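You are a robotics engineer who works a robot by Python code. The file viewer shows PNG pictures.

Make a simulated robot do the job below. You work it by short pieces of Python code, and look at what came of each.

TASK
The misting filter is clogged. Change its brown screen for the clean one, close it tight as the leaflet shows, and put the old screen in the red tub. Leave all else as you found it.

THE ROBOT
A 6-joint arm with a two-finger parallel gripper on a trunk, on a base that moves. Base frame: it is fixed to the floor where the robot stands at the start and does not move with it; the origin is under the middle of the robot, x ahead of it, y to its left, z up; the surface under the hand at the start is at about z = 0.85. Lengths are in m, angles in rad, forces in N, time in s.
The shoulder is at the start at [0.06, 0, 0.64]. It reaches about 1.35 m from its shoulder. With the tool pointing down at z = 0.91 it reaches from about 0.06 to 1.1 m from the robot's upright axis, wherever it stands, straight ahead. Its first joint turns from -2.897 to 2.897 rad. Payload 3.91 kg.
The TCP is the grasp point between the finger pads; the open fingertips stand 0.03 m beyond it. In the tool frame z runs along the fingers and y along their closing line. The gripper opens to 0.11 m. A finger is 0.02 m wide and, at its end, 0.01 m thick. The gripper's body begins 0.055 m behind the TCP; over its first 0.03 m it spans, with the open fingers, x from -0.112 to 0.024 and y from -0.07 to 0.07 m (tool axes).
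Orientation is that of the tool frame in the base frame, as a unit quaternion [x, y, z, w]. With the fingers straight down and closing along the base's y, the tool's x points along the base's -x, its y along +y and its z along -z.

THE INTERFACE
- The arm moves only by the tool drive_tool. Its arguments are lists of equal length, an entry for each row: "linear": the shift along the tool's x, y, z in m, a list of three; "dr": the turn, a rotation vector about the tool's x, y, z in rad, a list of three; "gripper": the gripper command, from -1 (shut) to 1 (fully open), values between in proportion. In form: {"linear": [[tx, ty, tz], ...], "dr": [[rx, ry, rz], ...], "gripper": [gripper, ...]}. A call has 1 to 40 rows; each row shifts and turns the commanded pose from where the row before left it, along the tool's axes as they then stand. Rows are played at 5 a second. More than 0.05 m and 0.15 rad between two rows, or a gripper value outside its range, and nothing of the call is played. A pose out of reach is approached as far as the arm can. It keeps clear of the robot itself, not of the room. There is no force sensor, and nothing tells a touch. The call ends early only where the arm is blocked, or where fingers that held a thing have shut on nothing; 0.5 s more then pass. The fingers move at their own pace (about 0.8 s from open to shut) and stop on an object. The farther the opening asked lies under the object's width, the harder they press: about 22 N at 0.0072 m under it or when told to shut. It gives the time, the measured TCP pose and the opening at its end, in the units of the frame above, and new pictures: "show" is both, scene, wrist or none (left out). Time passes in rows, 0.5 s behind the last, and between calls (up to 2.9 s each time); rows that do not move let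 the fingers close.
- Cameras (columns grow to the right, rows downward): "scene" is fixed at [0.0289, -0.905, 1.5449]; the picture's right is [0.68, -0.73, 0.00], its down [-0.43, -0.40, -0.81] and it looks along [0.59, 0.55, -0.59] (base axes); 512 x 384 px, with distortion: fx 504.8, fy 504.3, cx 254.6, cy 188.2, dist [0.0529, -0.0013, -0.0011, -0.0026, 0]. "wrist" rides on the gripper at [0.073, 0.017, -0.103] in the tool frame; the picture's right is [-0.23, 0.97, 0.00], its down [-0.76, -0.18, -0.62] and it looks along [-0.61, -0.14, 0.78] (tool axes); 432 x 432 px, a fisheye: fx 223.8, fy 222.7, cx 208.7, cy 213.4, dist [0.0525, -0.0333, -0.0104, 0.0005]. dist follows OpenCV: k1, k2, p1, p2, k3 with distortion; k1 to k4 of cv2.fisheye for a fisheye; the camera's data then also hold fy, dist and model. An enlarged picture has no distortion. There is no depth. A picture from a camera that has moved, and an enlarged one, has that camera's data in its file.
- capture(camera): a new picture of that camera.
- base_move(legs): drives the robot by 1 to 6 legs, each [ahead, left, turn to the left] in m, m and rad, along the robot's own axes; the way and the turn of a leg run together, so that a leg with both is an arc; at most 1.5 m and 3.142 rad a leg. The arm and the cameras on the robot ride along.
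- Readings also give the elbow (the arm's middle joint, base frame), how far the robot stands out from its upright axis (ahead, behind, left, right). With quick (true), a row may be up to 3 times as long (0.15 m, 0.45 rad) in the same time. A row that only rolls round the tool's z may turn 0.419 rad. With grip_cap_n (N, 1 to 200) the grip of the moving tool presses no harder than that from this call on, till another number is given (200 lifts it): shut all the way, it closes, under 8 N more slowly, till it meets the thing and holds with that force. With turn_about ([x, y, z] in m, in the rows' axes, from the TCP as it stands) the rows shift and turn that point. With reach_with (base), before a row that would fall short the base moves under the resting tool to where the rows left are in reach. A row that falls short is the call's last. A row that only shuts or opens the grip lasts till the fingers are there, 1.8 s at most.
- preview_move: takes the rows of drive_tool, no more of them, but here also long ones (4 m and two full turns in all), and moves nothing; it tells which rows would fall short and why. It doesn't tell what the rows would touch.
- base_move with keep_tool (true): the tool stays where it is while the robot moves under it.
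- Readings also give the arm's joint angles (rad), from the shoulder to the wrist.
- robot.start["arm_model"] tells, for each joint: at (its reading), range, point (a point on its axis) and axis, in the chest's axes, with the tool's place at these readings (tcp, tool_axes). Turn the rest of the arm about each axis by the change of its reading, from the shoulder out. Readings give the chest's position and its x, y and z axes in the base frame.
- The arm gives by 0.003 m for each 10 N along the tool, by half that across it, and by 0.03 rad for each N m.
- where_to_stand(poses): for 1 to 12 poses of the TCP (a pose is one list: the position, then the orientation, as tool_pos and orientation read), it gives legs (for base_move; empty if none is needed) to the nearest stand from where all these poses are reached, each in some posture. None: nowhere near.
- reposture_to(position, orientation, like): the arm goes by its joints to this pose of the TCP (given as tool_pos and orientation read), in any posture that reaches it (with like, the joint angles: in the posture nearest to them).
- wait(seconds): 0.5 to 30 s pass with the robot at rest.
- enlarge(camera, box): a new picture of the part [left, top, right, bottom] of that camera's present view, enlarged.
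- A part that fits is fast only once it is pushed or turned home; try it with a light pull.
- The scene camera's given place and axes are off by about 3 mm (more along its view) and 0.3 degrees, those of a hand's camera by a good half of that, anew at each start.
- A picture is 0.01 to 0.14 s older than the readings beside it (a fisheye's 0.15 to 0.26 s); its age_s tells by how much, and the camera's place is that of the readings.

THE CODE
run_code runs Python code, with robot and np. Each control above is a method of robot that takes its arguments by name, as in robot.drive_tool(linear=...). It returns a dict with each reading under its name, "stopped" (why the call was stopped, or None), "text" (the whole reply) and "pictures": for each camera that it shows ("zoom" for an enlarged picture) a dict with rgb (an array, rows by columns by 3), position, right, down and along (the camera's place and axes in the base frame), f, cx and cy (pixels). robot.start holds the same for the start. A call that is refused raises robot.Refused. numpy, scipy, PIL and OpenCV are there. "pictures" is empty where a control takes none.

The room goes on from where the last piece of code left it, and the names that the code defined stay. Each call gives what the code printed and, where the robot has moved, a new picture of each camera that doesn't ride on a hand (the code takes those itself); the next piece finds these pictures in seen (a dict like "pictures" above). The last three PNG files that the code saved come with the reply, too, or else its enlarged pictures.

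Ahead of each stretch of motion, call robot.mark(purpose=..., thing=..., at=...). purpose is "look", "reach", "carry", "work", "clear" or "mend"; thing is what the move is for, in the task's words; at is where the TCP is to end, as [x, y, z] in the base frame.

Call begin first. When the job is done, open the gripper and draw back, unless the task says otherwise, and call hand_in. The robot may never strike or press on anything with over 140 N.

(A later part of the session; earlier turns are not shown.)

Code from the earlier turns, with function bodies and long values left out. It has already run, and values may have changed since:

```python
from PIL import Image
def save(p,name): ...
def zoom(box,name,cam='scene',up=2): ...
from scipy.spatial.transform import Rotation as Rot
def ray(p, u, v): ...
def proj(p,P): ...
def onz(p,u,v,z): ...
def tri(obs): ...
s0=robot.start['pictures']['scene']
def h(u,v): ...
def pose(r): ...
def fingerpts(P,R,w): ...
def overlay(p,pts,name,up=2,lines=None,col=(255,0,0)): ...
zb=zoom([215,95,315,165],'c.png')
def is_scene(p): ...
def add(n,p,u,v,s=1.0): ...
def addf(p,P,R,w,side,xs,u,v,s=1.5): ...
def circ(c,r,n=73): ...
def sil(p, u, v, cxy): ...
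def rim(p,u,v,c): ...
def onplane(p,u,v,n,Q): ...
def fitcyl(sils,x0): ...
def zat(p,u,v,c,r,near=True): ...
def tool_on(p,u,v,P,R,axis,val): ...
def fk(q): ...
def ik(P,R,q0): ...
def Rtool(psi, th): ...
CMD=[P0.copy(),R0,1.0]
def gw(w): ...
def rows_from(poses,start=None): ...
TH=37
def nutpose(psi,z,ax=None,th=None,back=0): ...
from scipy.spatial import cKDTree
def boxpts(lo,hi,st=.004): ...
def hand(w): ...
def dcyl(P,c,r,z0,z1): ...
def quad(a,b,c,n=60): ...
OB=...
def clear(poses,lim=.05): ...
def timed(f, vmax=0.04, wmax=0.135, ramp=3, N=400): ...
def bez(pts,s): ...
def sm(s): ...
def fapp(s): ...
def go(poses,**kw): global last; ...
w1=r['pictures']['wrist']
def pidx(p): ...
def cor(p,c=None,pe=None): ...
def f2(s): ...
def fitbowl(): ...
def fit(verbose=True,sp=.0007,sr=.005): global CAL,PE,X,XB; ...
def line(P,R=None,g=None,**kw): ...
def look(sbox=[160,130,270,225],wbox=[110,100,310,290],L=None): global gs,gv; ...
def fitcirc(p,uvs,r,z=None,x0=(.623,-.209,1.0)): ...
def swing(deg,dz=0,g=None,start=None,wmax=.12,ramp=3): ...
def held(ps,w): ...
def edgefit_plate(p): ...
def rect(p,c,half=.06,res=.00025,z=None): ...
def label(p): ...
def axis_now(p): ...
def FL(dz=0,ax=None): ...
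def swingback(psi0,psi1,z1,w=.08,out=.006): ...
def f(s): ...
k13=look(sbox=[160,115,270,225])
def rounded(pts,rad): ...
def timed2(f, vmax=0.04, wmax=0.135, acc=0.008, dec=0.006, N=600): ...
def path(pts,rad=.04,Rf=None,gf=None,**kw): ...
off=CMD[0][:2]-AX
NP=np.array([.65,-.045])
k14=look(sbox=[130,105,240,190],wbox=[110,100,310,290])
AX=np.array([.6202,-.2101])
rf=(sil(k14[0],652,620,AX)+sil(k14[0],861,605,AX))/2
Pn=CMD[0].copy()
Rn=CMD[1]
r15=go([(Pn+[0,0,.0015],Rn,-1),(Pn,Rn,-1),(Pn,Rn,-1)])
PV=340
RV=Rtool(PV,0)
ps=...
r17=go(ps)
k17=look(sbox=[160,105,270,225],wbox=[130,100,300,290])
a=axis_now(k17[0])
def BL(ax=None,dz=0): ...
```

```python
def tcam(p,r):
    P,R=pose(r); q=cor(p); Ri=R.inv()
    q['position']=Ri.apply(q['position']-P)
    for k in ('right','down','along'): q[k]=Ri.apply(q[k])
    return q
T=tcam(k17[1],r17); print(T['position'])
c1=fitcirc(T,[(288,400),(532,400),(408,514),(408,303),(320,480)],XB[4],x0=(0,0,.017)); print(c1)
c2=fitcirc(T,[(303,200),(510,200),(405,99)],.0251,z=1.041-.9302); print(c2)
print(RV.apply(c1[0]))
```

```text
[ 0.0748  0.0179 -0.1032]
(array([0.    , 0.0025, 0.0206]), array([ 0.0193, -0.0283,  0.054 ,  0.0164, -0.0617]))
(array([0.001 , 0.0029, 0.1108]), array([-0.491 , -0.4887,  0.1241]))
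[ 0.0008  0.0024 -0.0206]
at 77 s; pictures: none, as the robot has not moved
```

```python
Pb=np.array([AX[0]+.0005,AX[1]+.0013,.998])
r18=go(line(Pb,RV,gw(.058),vmax=.018,ramp=2)+[(Pb,RV,-1)])
k18=look(sbox=[160,105,270,225],wbox=[130,90,300,290]); BOWLREF=(Pb.copy(),RV,r18,k18)
Image.open('b.png').save('c.png')
robot.mark(purpose='work',thing='blue bowl of the filter',at=(Pb+[0,0,.025]).tolist())
r19=go(line(Pb+[0,0,.025],vmax=.006,ramp=2))
k19=look(sbox=[160,105,270,225],wbox=[130,90,300,290]); a=axis_now(k19[0])
```

```text
t 79.6 stop None P [ 0.6197 -0.2103  0.9987] err [-0.001  -0.0015  0.0007] rot [0.0082 0.0006 0.0013] w 0.0409 q [0.363, 0.0, 0.0, 1.703, 0.007, 1.438, -0.017]
t 81.2 stop None P [ 0.6194 -0.21    1.0232] err [-0.0013 -0.0012  0.0002] rot [0.0066 0.0029 0.0013] w 0.0409 q [0.361, 0.0, 0.0, 1.66, 0.003, 1.485, -0.014]
axis [ 0.6202 -0.2097] turn deg 1.09 area 1.02
at 81 s; pictures: scene, c.png, a.png, b.png
```

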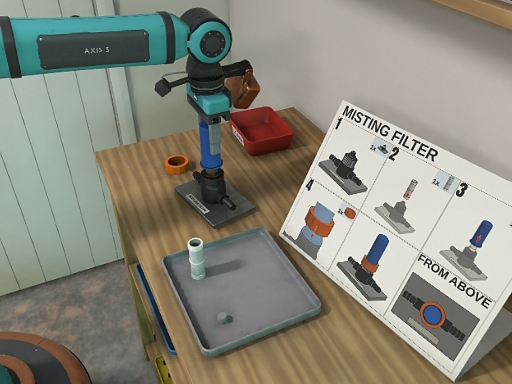

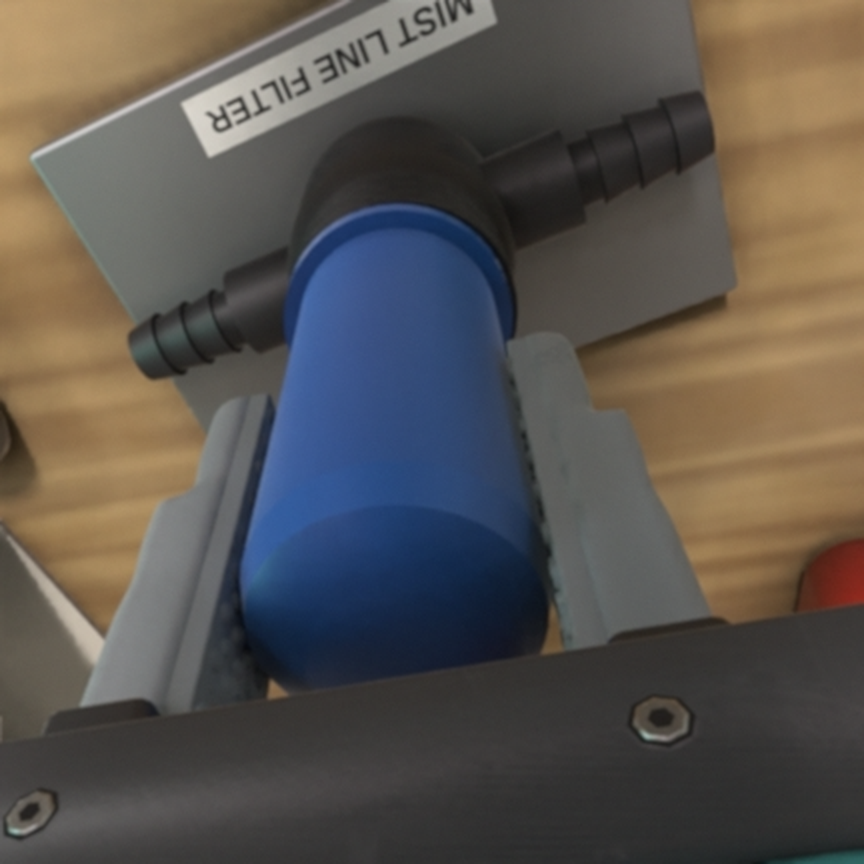

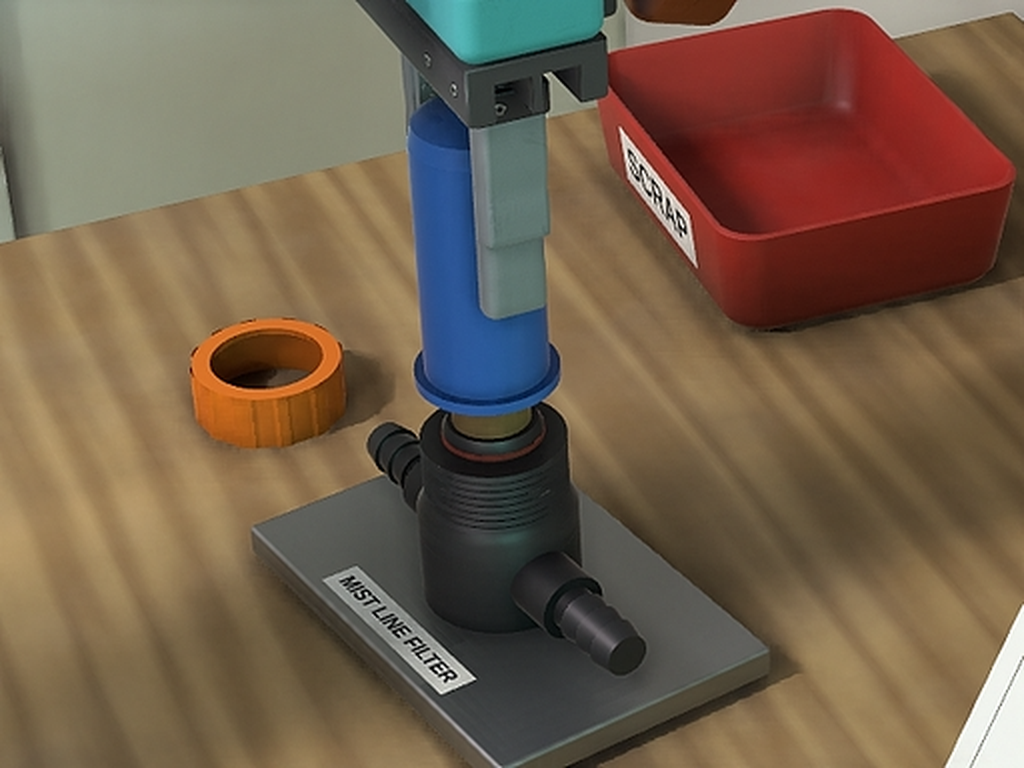

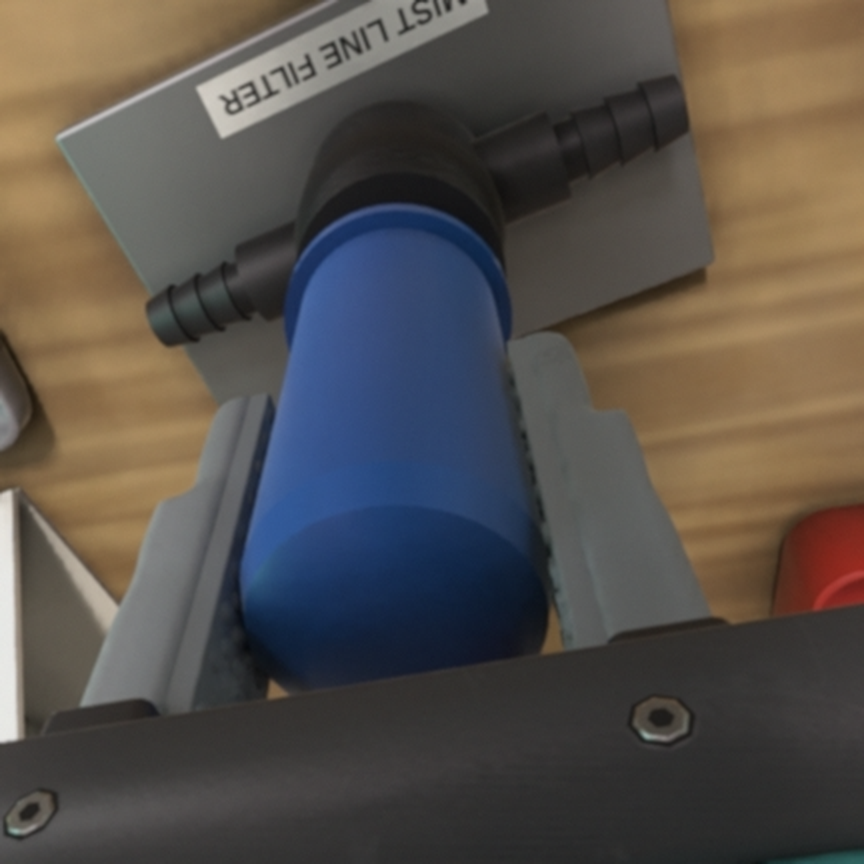

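```python
BP=np.array([.522,-.44])
ps=path([[*Pb[:2],1.135],[*BP,1.10],[*BP,.9225]],rad=[.04,.10],dec=.005)
print(len(ps),clear(held(ps,.043)),robot.preview_move(**rows_from(ps))['text'])
print(np.array([p for p,_,_ in ps]))
robot.mark(purpose='carry',thing='blue bowl of the filter',at=[*BP,.9225])
r20=go(ps); BOWLDOWN=(CMD[0].copy(),RV,r20)
k20=look(sbox=[185,195,305,300],wbox=[130,90,300,290])
zo=zoom([170,128,256,200],'c.png')
```

```text
19 {'bowl': (-0.0008, 'fing', 0), 'table': (0.0385, 'fing', 18)} every row is in reach
[[ 0.6207 -0.2088  1.0277]
 [ 0.6207 -0.2088  1.0404]
 [ 0.6207 -0.2088  1.0609]
 [ 0.6207 -0.2088  1.0894]
 [ 0.617  -0.2176  1.1233]
 [ 0.6021 -0.2523  1.1284]
 [ 0.5867 -0.2883  1.123 ]
 [ 0.5714 -0.3243  1.1175]
 [ 0.556  -0.3602  1.1116]
 [ 0.5415 -0.3943  1.0984]
 [ 0.5299 -0.4215  1.0726]
 [ 0.5239 -0.4356  1.0396]
 [ 0.5221 -0.4398  1.0084]
 [ 0.522  -0.44    0.9818]
 [ 0.522  -0.44    0.96  ]
 [ 0.522  -0.44    0.9432]
 [ 0.522  -0.44    0.9314]
 [ 0.522  -0.44    0.9245]
 [ 0.522  -0.44    0.9225]]
t 85.2 stop None P [ 0.5213 -0.4411  0.9244] err [-0.0007 -0.0011  0.0019] rot [0.0003 0.002  0.0033] w 0.0409 q [0.764, 0.082, 0.0, 1.747, -0.002, 1.312, -0.417]
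at 85 s; pictures: scene, a.png, b.png, c.png
```

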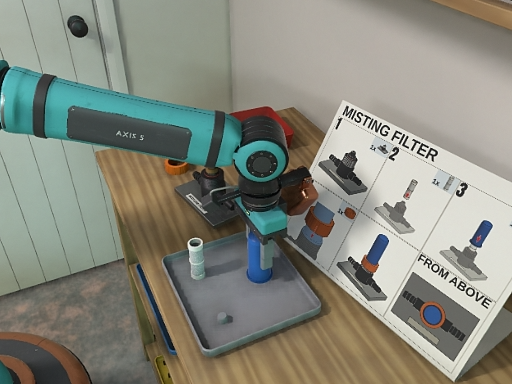

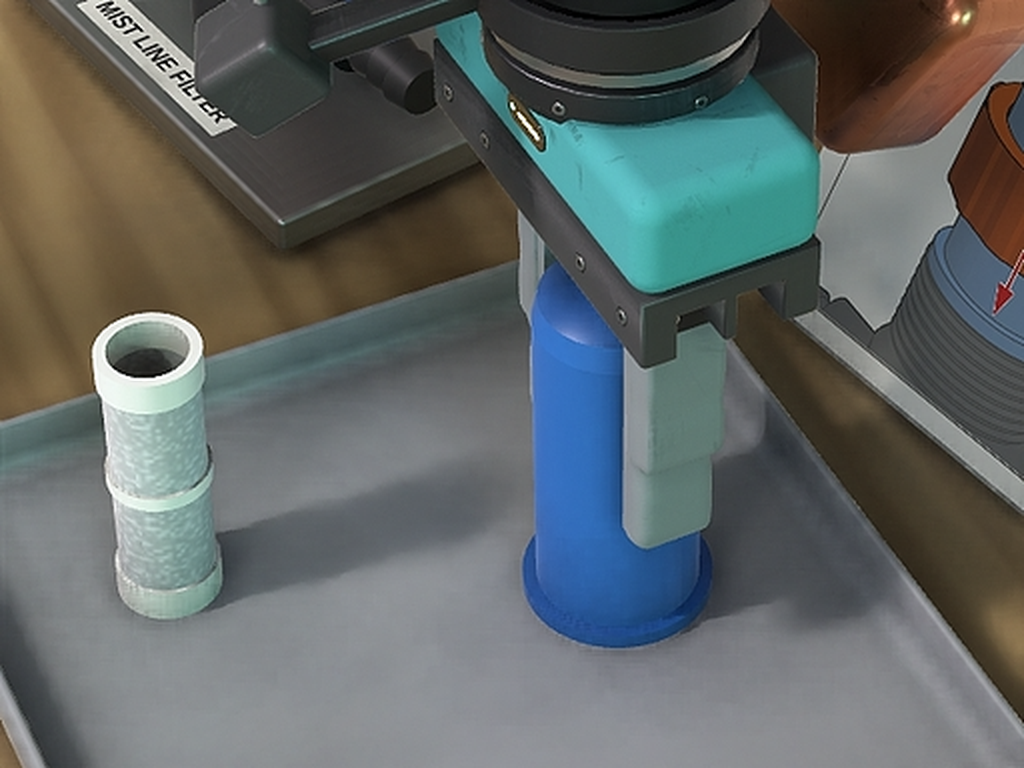

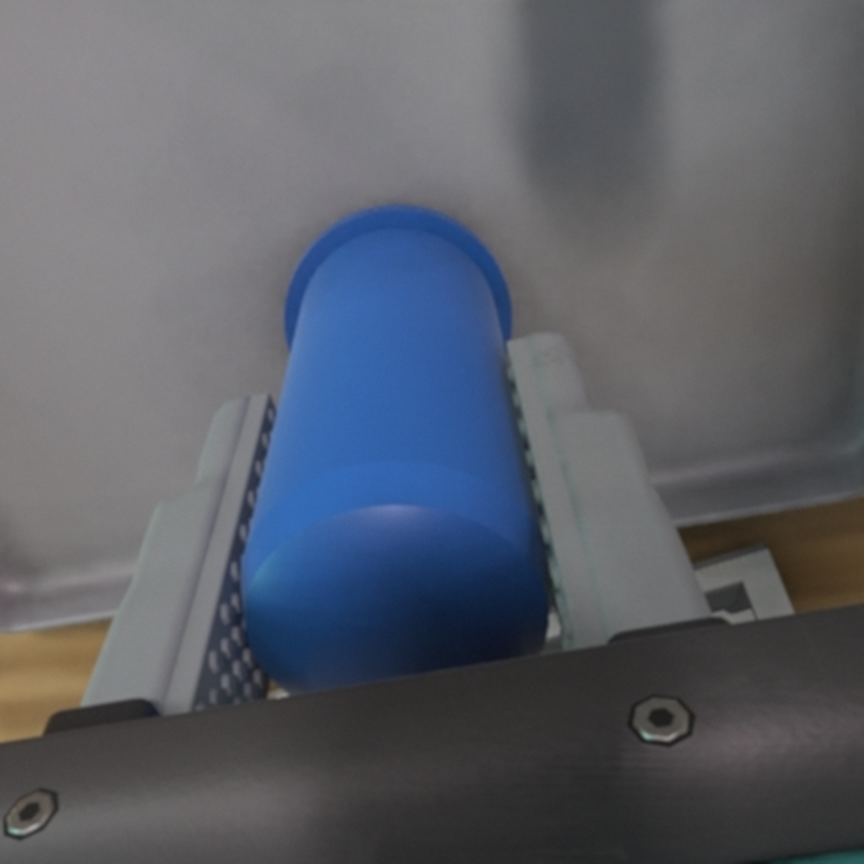

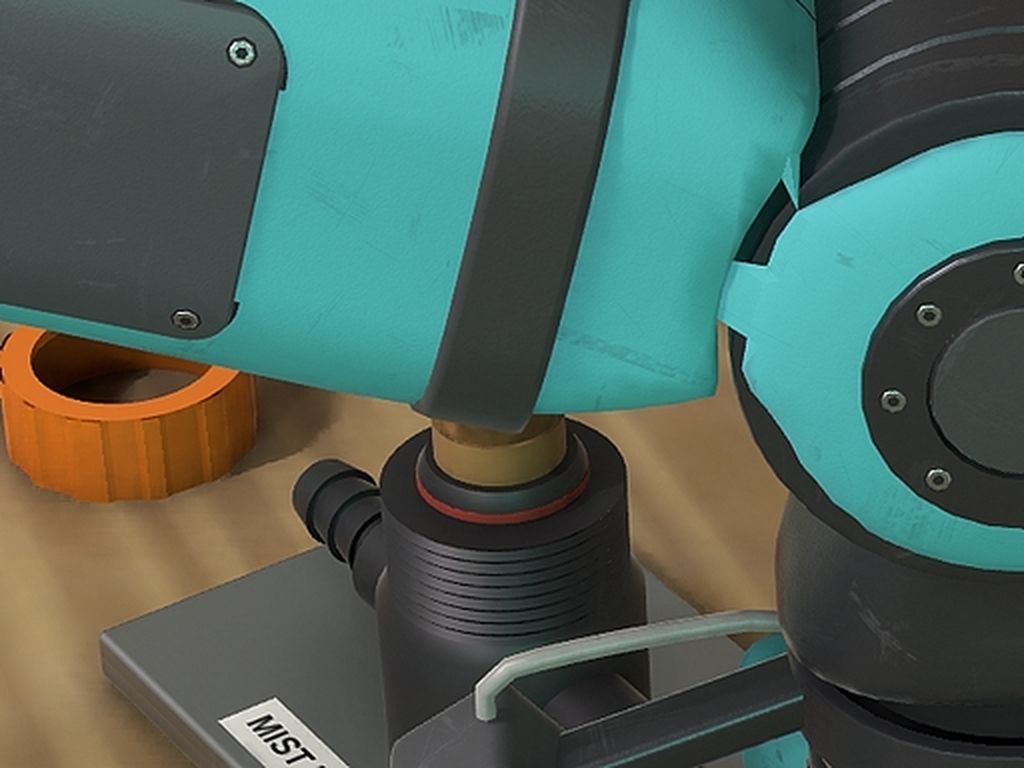

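```python
print('old screen bottom',zat(zo,500,486,AX,.0135),'body top',zat(zo,500,549,AX,.0251))
Pq=CMD[0]-[0,0,.0006]; BOWLDOWN=(Pq.copy(),RV,r20)
robot.mark(purpose='clear',thing='blue bowl of the filter',at=[*BP,1.0])
go([(Pq,RV,-1),(Pq,RV,gw(.066))])
OB['bowl']=lambda P:dcyl(P,BP,.021,.85,.957); OB['old']=lambda P:dcyl(P,AX,.0135,.9,1.016)
Ps=np.array([AX[0]+.0005,AX[1]+.0005,1.03])
ps=path([[*BP,1.04],[*Ps[:2],1.10],Ps],rad=[.05,.05],gf=lambda s:gw(.066-.011*sm((s-.4)/.4)))
print(len(ps),clear(ps))
robot.mark(purpose='reach',thing='brown screen',at=[*Ps[:2],1.005])
r21=go(ps)
k21=look(sbox=[165,115,265,215],wbox=[130,90,300,290]); a=axis_now(k21[0])
def SL(ax,z0): return [circ([*ax[:2],z0],.0135),circ([*ax[:2],z0+.08],.0135)]
overlay(cor(k21[0]),None,'a.png',lines=SL(AX,.9345))
```

```text
old screen bottom 0.9340370095638347 body top 0.9266841848564049
t 86.1 stop None P [ 0.5206 -0.4408  0.923 ] err [-0.0014 -0.0008  0.0011] rot [0.0027 0.0036 0.0013] w 0.0661 q [0.763, 0.084, 0.0, 1.749, -0.002, 1.311, -0.415]
17 {'bowl': (0.0121, 'fing', 3), 'table': (0.0423, 'fing', 0), 'old': (0.0134, 'fing', 14)}
t 89.8 stop None P [ 0.6216 -0.2121  1.0304] err [ 0.0009 -0.0025  0.0004] rot [0.0027 0.0036 0.0013] w 0.0549 q [0.361, 0.002, 0.0, 1.644, 0.0, 1.496, -0.014]
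axis [ 0.6201 -0.2099] turn deg 1.11 area 1.014
at 90 s; pictures: scene, b.png, a.png
```

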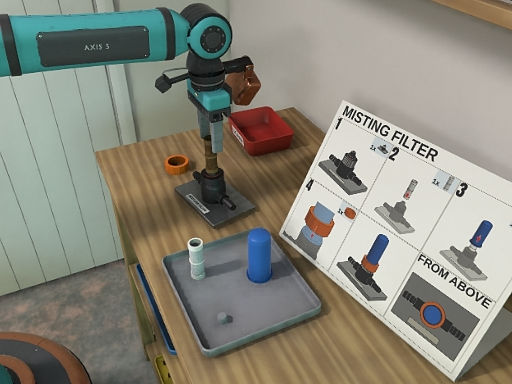

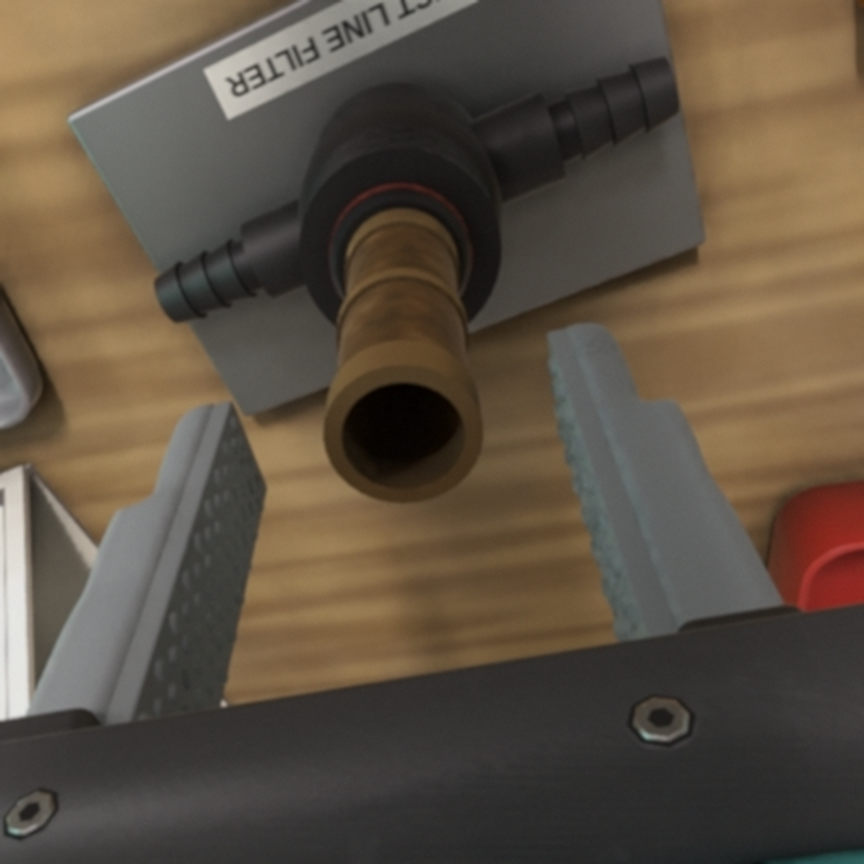

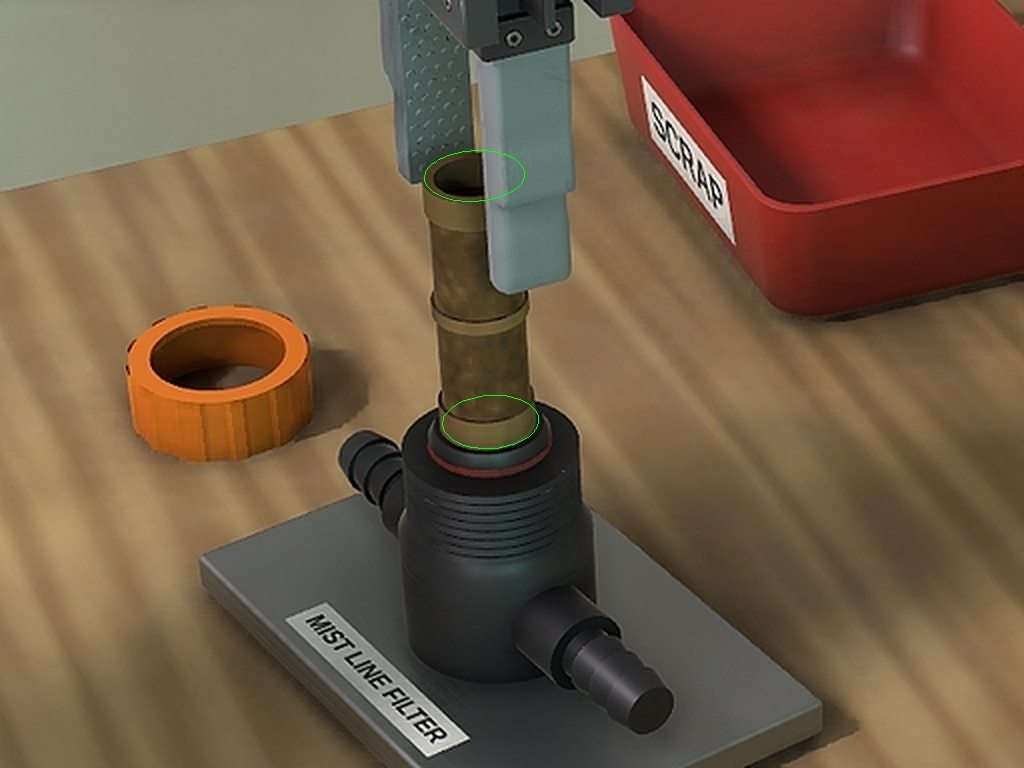

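```python
T=tcam(k21[1],r21)
c1=fitcirc(T,[(324,432),(482,432),(403,502),(403,364),(350,483),(458,483)],.0135,x0=(0,0,.017)); print(c1,RV.apply(c1[0]))
Pg=np.array([Ps[0],Ps[1],.998])+np.array([*RV.apply(c1[0])[:2],0])*.6
print(Pg)
r22=go(line(Pg,RV,gw(.043),vmax=.016,ramp=2)+[(Pg,RV,-1)])
k22=look(sbox=[165,115,265,215],wbox=[130,90,300,290]); SCRREF=(Pg.copy(),RV,r22,k22)
Image.open('b.png').save('c.png')
robot.mark(purpose='work',thing='brown screen',at=(Pg+[0,0,.03]).tolist())
r23=go(line(Pg+[0,0,.03],vmax=.007,ramp=2))
k23=look(sbox=[170,135,256,215],wbox=[130,90,300,290]); a=axis_now(k23[0])
```

```text
(array([0.0028, 0.0023, 0.0208]), array([ 0.0019, -0.1301,  0.1111,  0.0756, -0.1246,  0.0621])) [-0.0019  0.0032 -0.0208]
[ 0.6196 -0.2077  0.998 ]
t 91.7 stop None P [ 0.6172 -0.2079  0.9979] err [-0.0024 -0.0002 -0.0001] rot [0.003  0.0056 0.0013] w 0.026 q [0.358, -0.002, 0.0, 1.705, 0.0, 1.44, -0.012]
t 93.4 stop None P [ 0.6185 -0.2087  1.0279] err [-0.0011 -0.001  -0.0001] rot [0.0027 0.0036 0.0013] w 0.026 q [0.36, -0.002, 0.0, 1.651, 0.002, 1.494, -0.012]
axis [ 0.6202 -0.2099] turn deg 1.11 area 1.015
at 93 s; pictures: scene, c.png, a.png, b.png
```

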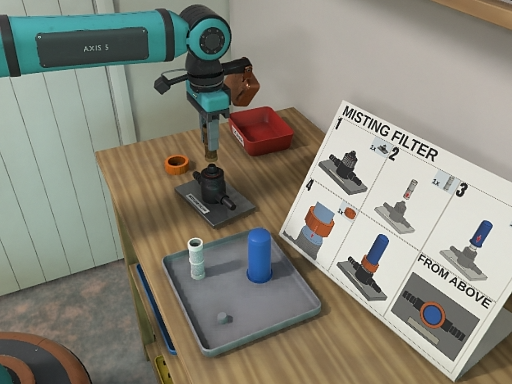

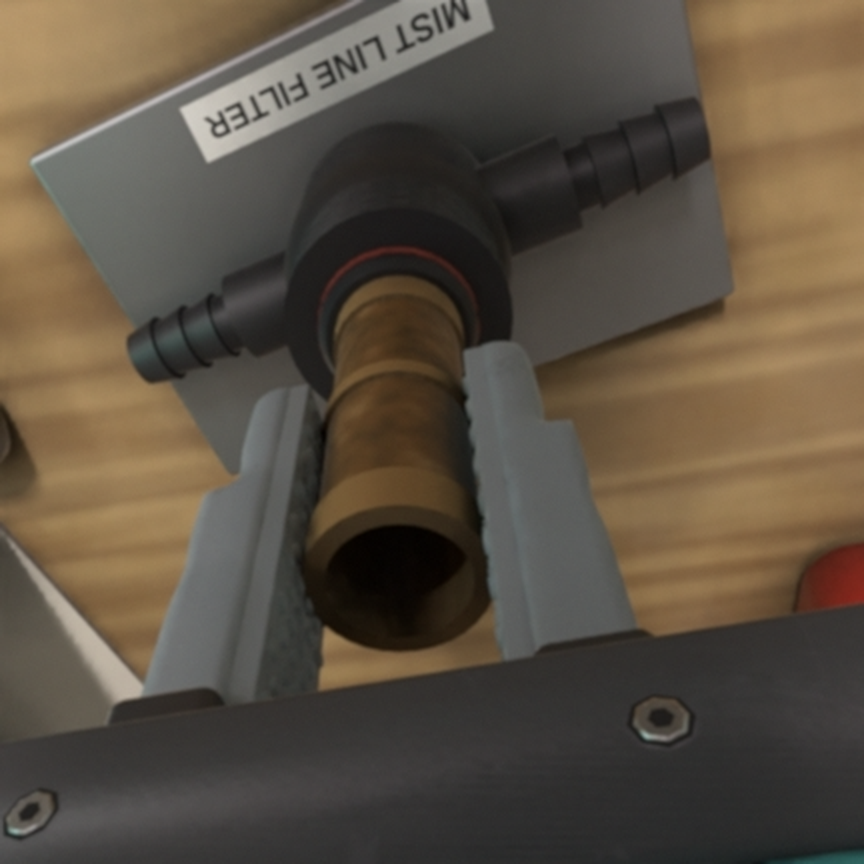

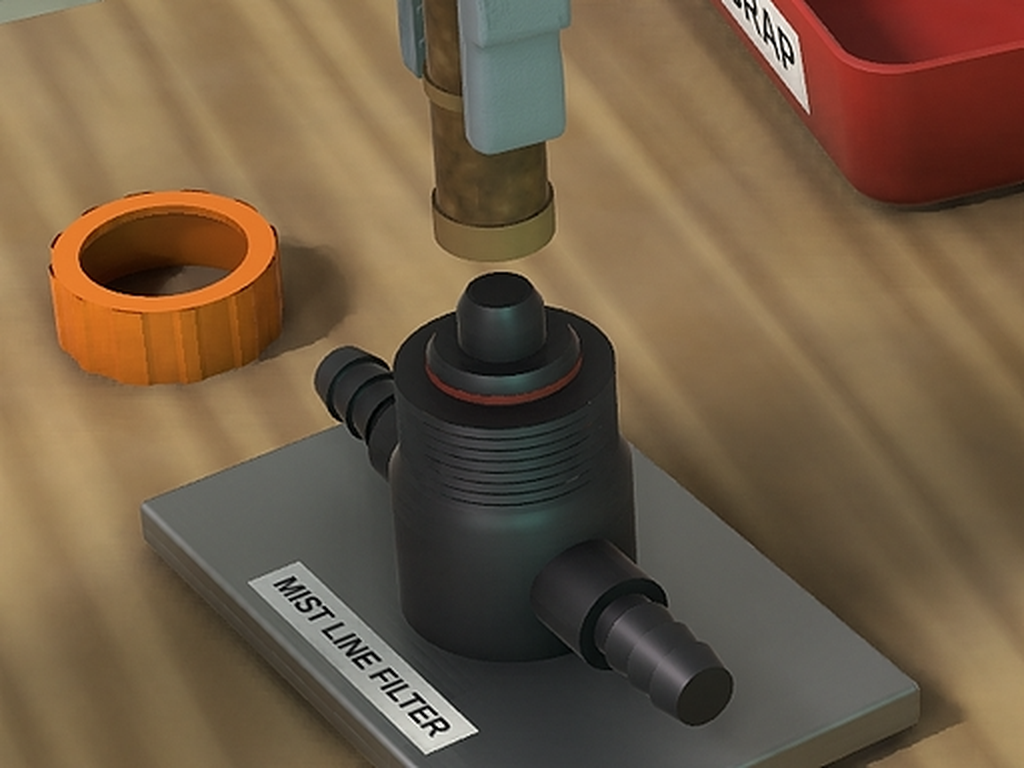

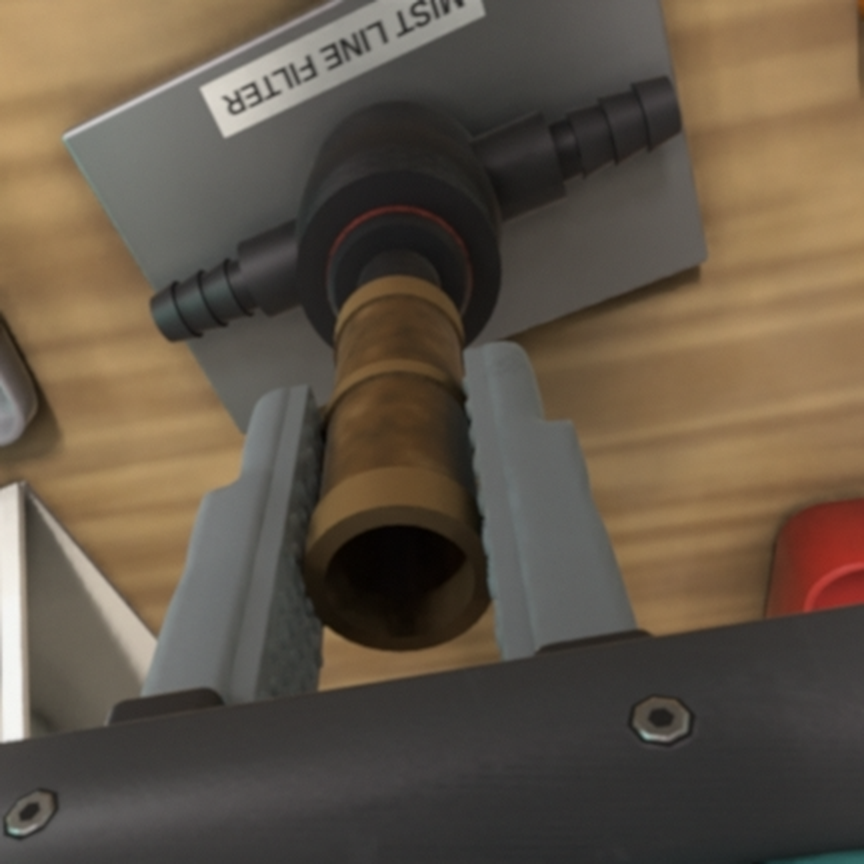

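```python
for a_,b_ in (((365,509),(664,186)),((131,228),(753,72)),((803,415),(762,290))): print(tri([(cor(zb),*h(*a_)),(cor(w1),*h(*b_))]))
Z=cor(zb)
print('rim',[onz(Z,*h(*uv),.899) for uv in ((365,509),(131,228),(550,145),(803,415))])
print('base edge',onz(Z,*h(420,653),.85),onz(Z,*h(740,578),.85),'rim edge',onz(Z,*h(420,510),.899),onz(Z,*h(780,428),.899))
TC=np.mean([onz(Z,*h(*uv),.899) for uv in ((365,509),(131,228),(550,145),(803,415))],0); print(TC)
W0=onz(Z,*h(803,149),.85); W1=onz(Z,*h(1023,330),.85); nW=np.cross(W1-W0,[0,0,1]); nW/=np.linalg.norm(nW); print(W0,W1,nW)
S=cor(s0)
for dpt in (0,.1,.2): print('shelf edge if',dpt,'from wall',onplane(S,440,0,nW,W0+dpt*nW),onplane(S,511,28,nW,W0+dpt*nW))
zz=zoom([400,0,512,84],'a.png')
```

```text
(array([ 0.7959, -0.1517,  0.9021]), [np.float64(0.004182235019076959), np.float64(0.004182235019076845)])
(array([ 0.8684, -0.0013,  0.8973]), [np.float64(0.0006012585448740029), np.float64(0.0006012585448741479)])
(array([ 0.9119, -0.1977,  0.8982]), [np.float64(0.0004072188612122954), np.float64(0.0004072188612121553)])
rim [array([ 0.8039, -0.1496,  0.899 ]), array([ 0.8668, -0.0039,  0.899 ]), array([ 0.9782, -0.0535,  0.899 ]), array([ 0.9114, -0.1984,  0.899 ])]
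base edge [ 0.8217 -0.1511  0.85  ] [ 0.9034 -0.1867  0.85  ] rim edge [ 0.8126 -0.1597  0.899 ] [ 0.9025 -0.1984  0.899 ]
[ 0.89   -0.1013  0.899 ]
[ 1.0989 -0.0455  0.85  ] [ 1.0561 -0.1598  0.85  ] [-0.9363  0.3512  0.    ]
shelf edge if 0 from wall [ 0.9276 -0.5023  1.28  ] [ 0.8726 -0.6488  1.276 ]
shelf edge if 0.1 from wall [ 0.7996 -0.5587  1.3176] [ 0.7525 -0.6845  1.3141]
shelf edge if 0.2 from wall [ 0.6717 -0.615   1.3552] [ 0.6323 -0.7201  1.3523]
at 93 s; pictures: a.png
```

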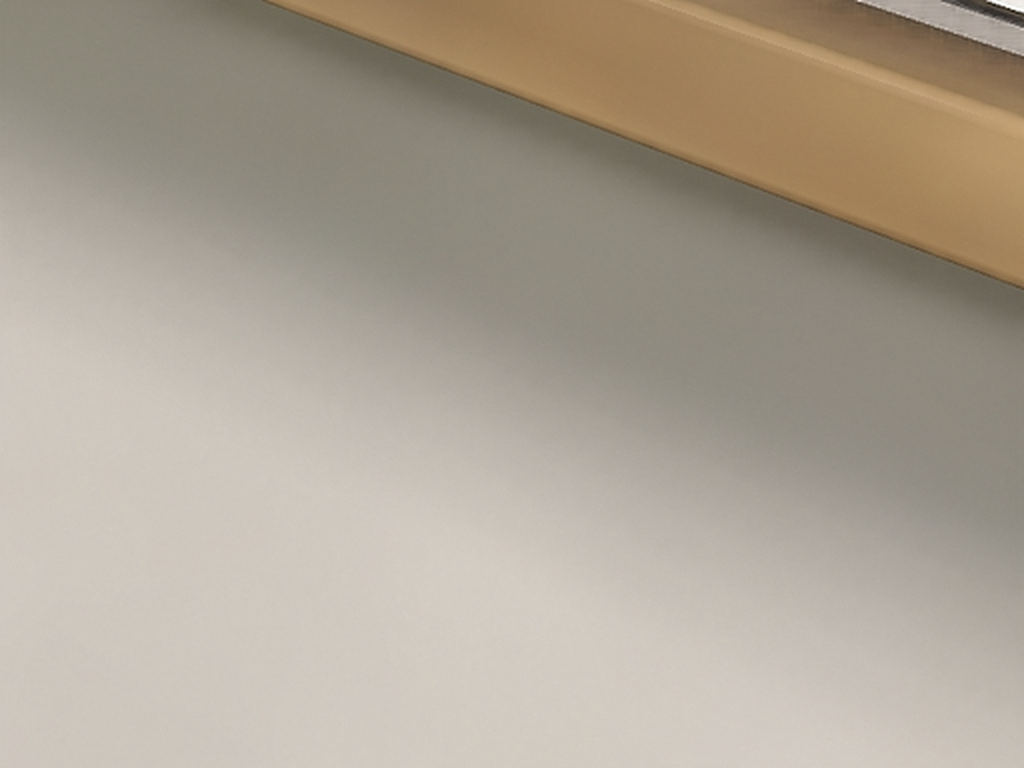

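```python
OB['old']=lambda P:dcyl(P,AX,.026,.9,.951)
rimc=[onz(Z,*h(*uv),.899) for uv in ((365,509),(131,228),(550,145),(803,415))]
TUB=cKDTree(np.vstack([np.linspace(rimc[i],rimc[(i+1)%4],60)-[0,0,d] for i in range(4) for d in np.arange(0,.05,.005)]))
OB['tub']=lambda P:TUB.query(P)[0]
u=np.array([.397,.918,0]); kv=np.cross([0,0,1],-u)*np.radians(33)
Rt=Rot.from_rotvec(kv)*RV
Pt=np.array([TC[0],TC[1],.863])+.035*u-Rt.apply([0,0,.064])
ps=path([CMD[0]+[.02,.005,.025],[Pt[0]-.01,Pt[1]-.02,1.04],Pt],rad=[.03,.08],Rf=lambda s:Rot.from_rotvec(kv*sm(s/.9))*RV)
print(len(ps),clear(held(ps,.027)),robot.preview_move(**rows_from(ps))['text'])
print(min(TUB.query(p+r.apply([0,0,.064]))[0] for p,r,g in ps))
robot.mark(purpose='carry',thing='brown screen',at=Pt.tolist())
r24=go(ps)
k24=look(sbox=[210,85,310,165],wbox=[90,70,330,290])
```

```text
16 {'wall': (0.0488, 'copper', 15), 'tub': (0.027, 'body', 15), 'table': (0.0222, 'fing', 15)} every row is in reach
0.04457896623493337
t 96.9 stop None P [ 0.889  -0.1016  0.9179] err [-0.0011 -0.0004  0.0012] rot [0.0008 0.0075 0.001 ] w 0.026 q [0.255, 0.382, 0.0, 1.417, 0.592, 1.3, -0.056]
at 97 s; pictures: scene, a.png, b.png
```

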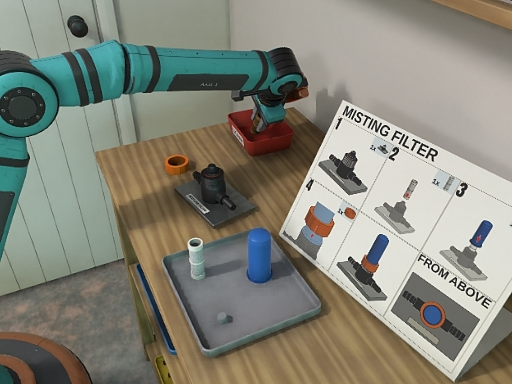

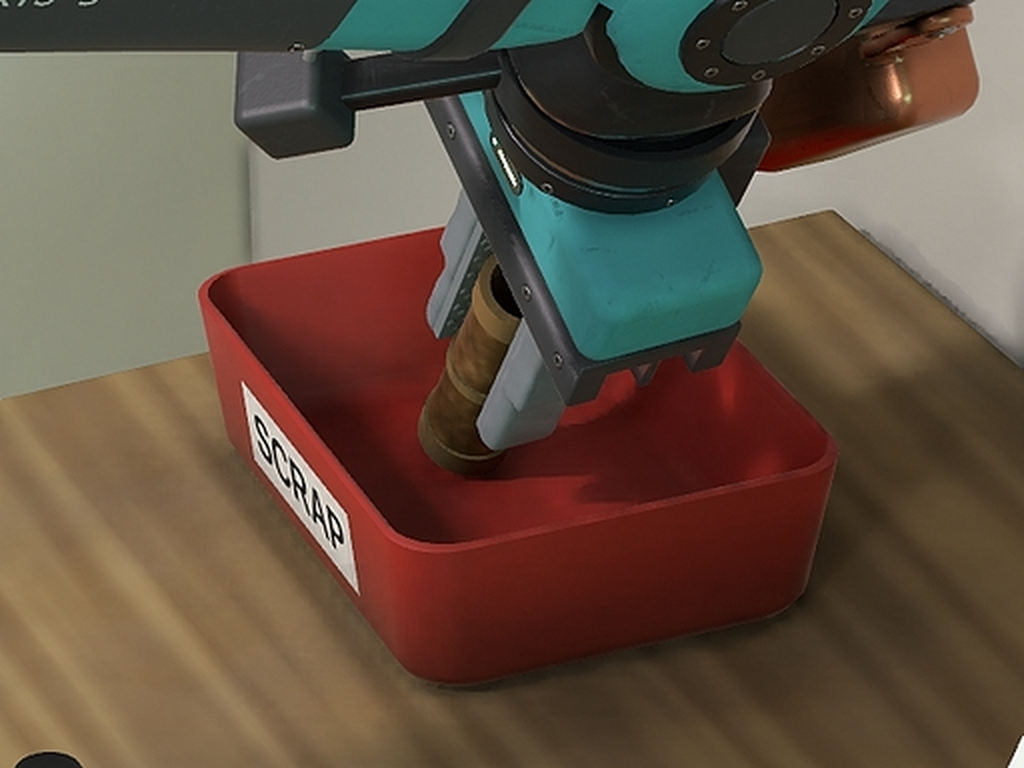

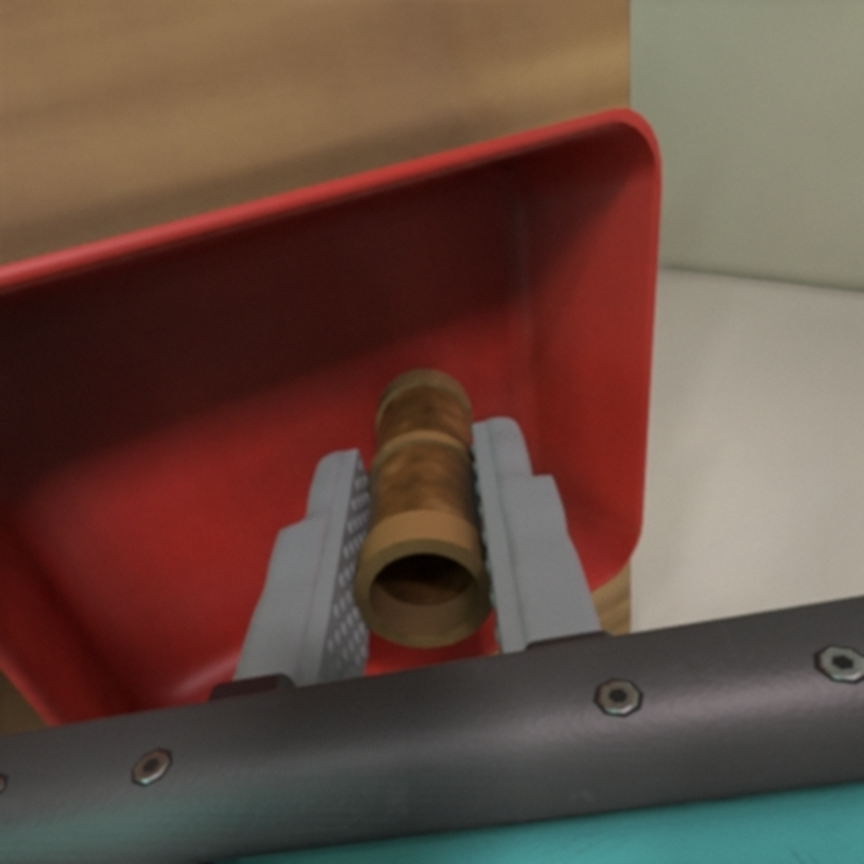

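```python
robot.mark(purpose='clear',thing='brown screen',at=(Pt-Rt.apply([0,0,.1])).tolist())
Pq=Pt-[0,0,.002]
go([(Pq,Rt,-1),(Pq,Rt,gw(.07))])
NS=X['scr'].copy(); Pp=np.array([NS[0]+.0005,NS[1]+.0015,.9485])
ps=path([Pq-Rt.apply([0,0,.15]),[Pp[0],Pp[1],1.04],Pp],rad=[.06,.06],Rf=lambda s:Rot.from_rotvec(kv*(1-sm((s-.12)/.55)))*RV,gf=lambda s:gw(.07-.015*sm((s-.4)/.3)),acc=.006)
print(len(ps),clear(ps),robot.preview_move(**rows_from(ps))['text'])
robot.mark(purpose='reach',thing='clean screen',at=[Pp[0],Pp[1],.9165])
r25=go(ps)
k25=look(sbox=[150,210,250,290],wbox=[130,90,300,290])
zo=zoom([210,85,310,165],'c.png')
```

```text
t 97.8 stop None P [ 0.8887 -0.1026  0.9153] err [-0.0014 -0.0014  0.0006] rot [0.0008 0.0075 0.001 ] w 0.0698 q [0.255, 0.384, 0.0, 1.419, 0.592, 1.297, -0.058]
24 {'tub': (0.0258, 'fing', 3), 'wall': (0.0488, 'copper', 0), 'table': (0.0114, 'fing', 0), 'screen': (0.0125, 'fing', 23), 'tray': (0.0469, 'fing', 23)} every row is in reach
t 103.1 stop None P [ 0.4409 -0.3591  0.9513] err [-0.0012 -0.0033  0.0028] rot [-0.0013  0.0043 -0.0006] w 0.0546 q [0.756, -0.115, 0.0, 1.911, -0.002, 1.347, -0.403]
at 103 s; pictures: scene, a.png, b.png, c.png
```

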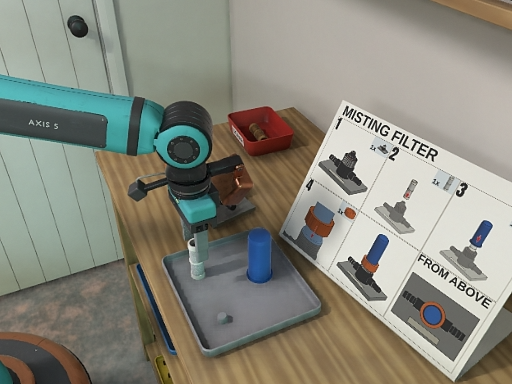

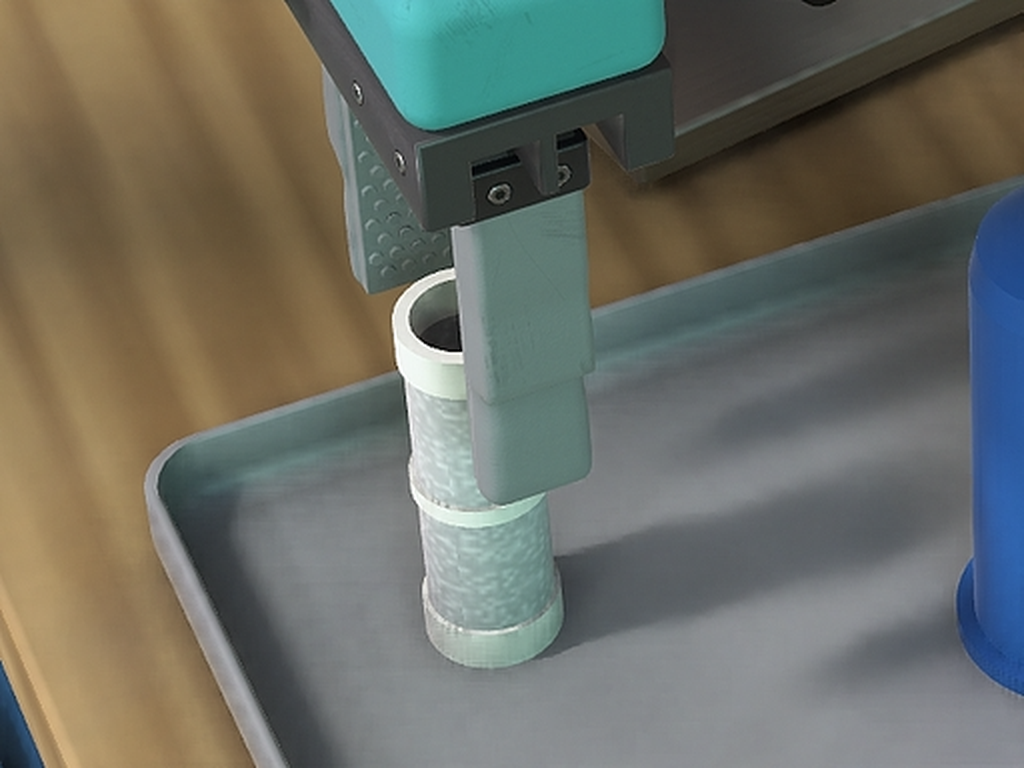

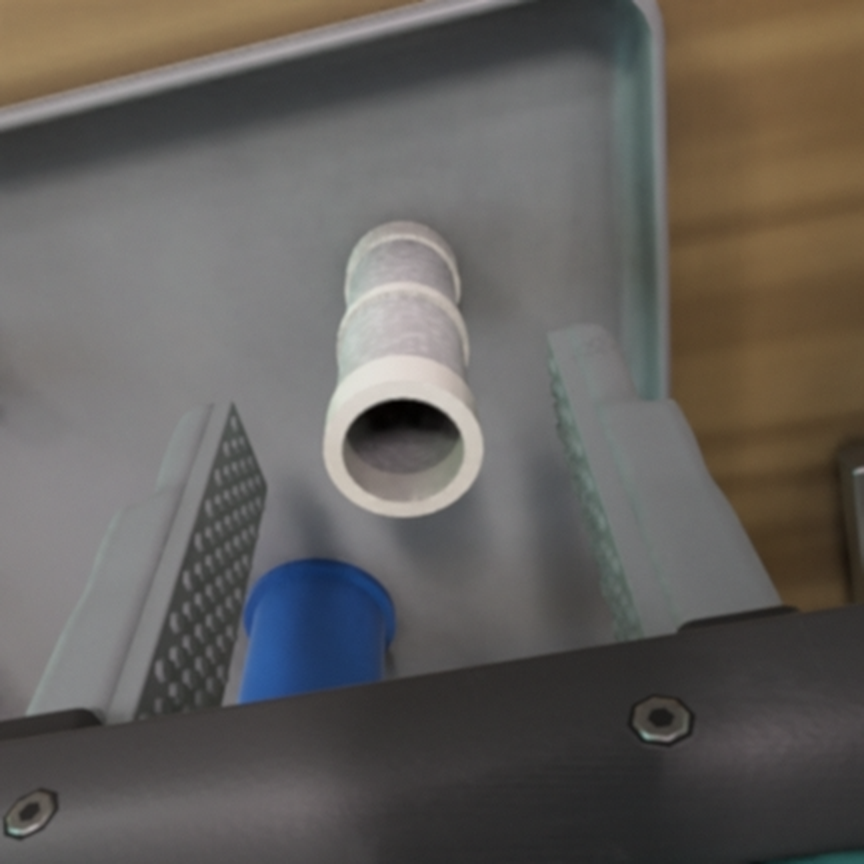

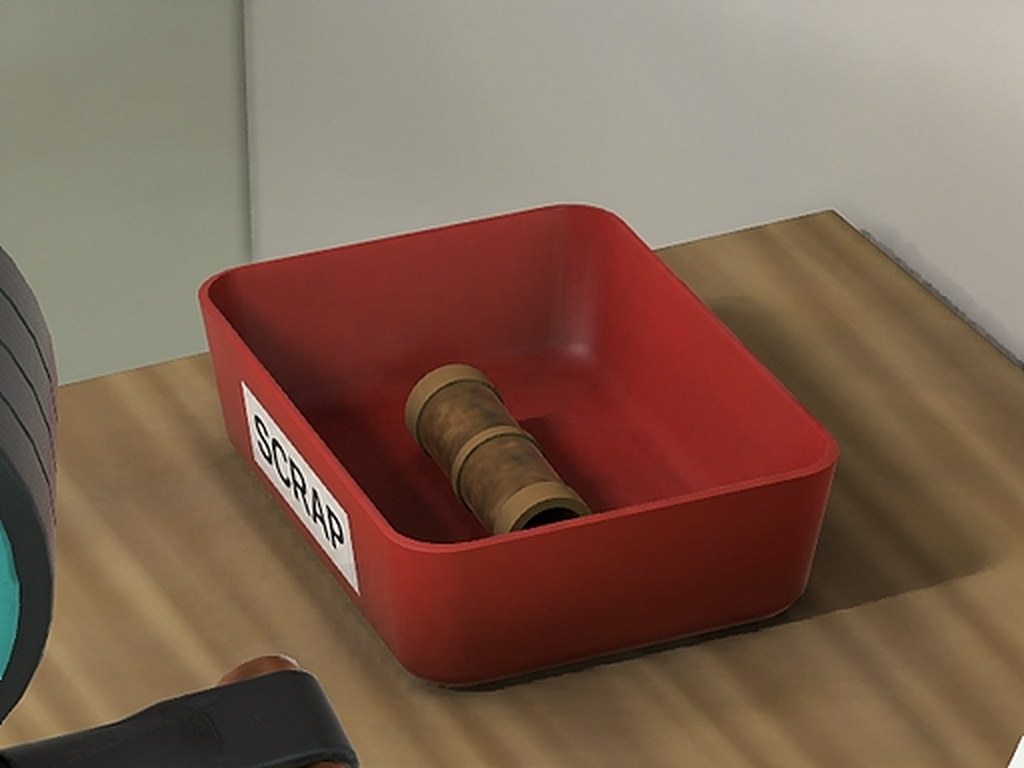

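```python
T=tcam(k25[1],r25)
c1=fitcirc(T,[(324,447),(484,447),(404,518),(404,381),(348,497),(461,497)],.0135,x0=(0,0,.017)); print(c1,RV.apply(c1[0]))
Pg=np.array([Pp[0],Pp[1],.9165])+np.array([*RV.apply(c1[0])[:2],0])*.6
r26=go(line(Pg,RV,gw(.043),vmax=.016,ramp=2)+[(Pg,RV,-1)])
k26=look(sbox=[150,210,250,290],wbox=[130,90,300,290])
Image.open('b.png').save('c.png')
robot.mark(purpose='carry',thing='clean screen',at=SCRREF[0].tolist())
r27=go(line(Pg+[0,0,.028],vmax=.009,ramp=2))
k27=look(sbox=[150,210,250,290],wbox=[130,90,300,290])
```

```text
(array([-0.0005,  0.0024,  0.0201]), array([ 0.0586, -0.0363,  0.1215,  0.0121, -0.1436, -0.0154])) [ 0.0013  0.0021 -0.0201]
t 104.9 stop None P [ 0.4438 -0.357   0.9178] err [ 0.0009 -0.0024  0.0013] rot [ 0.001   0.0059 -0.0026] w 0.0254 q [0.75, -0.105, 0.0, 1.96, -0.002, 1.29, -0.4]
t 106.2 stop None P [ 0.441  -0.357   0.9462] err [-0.0019 -0.0024  0.0017] rot [ 0.001   0.0059 -0.0026] w 0.0254 q [0.752, -0.115, 0.0, 1.918, -0.002, 1.34, -0.4]
at 106 s; pictures: scene, c.png, a.png, b.png
```

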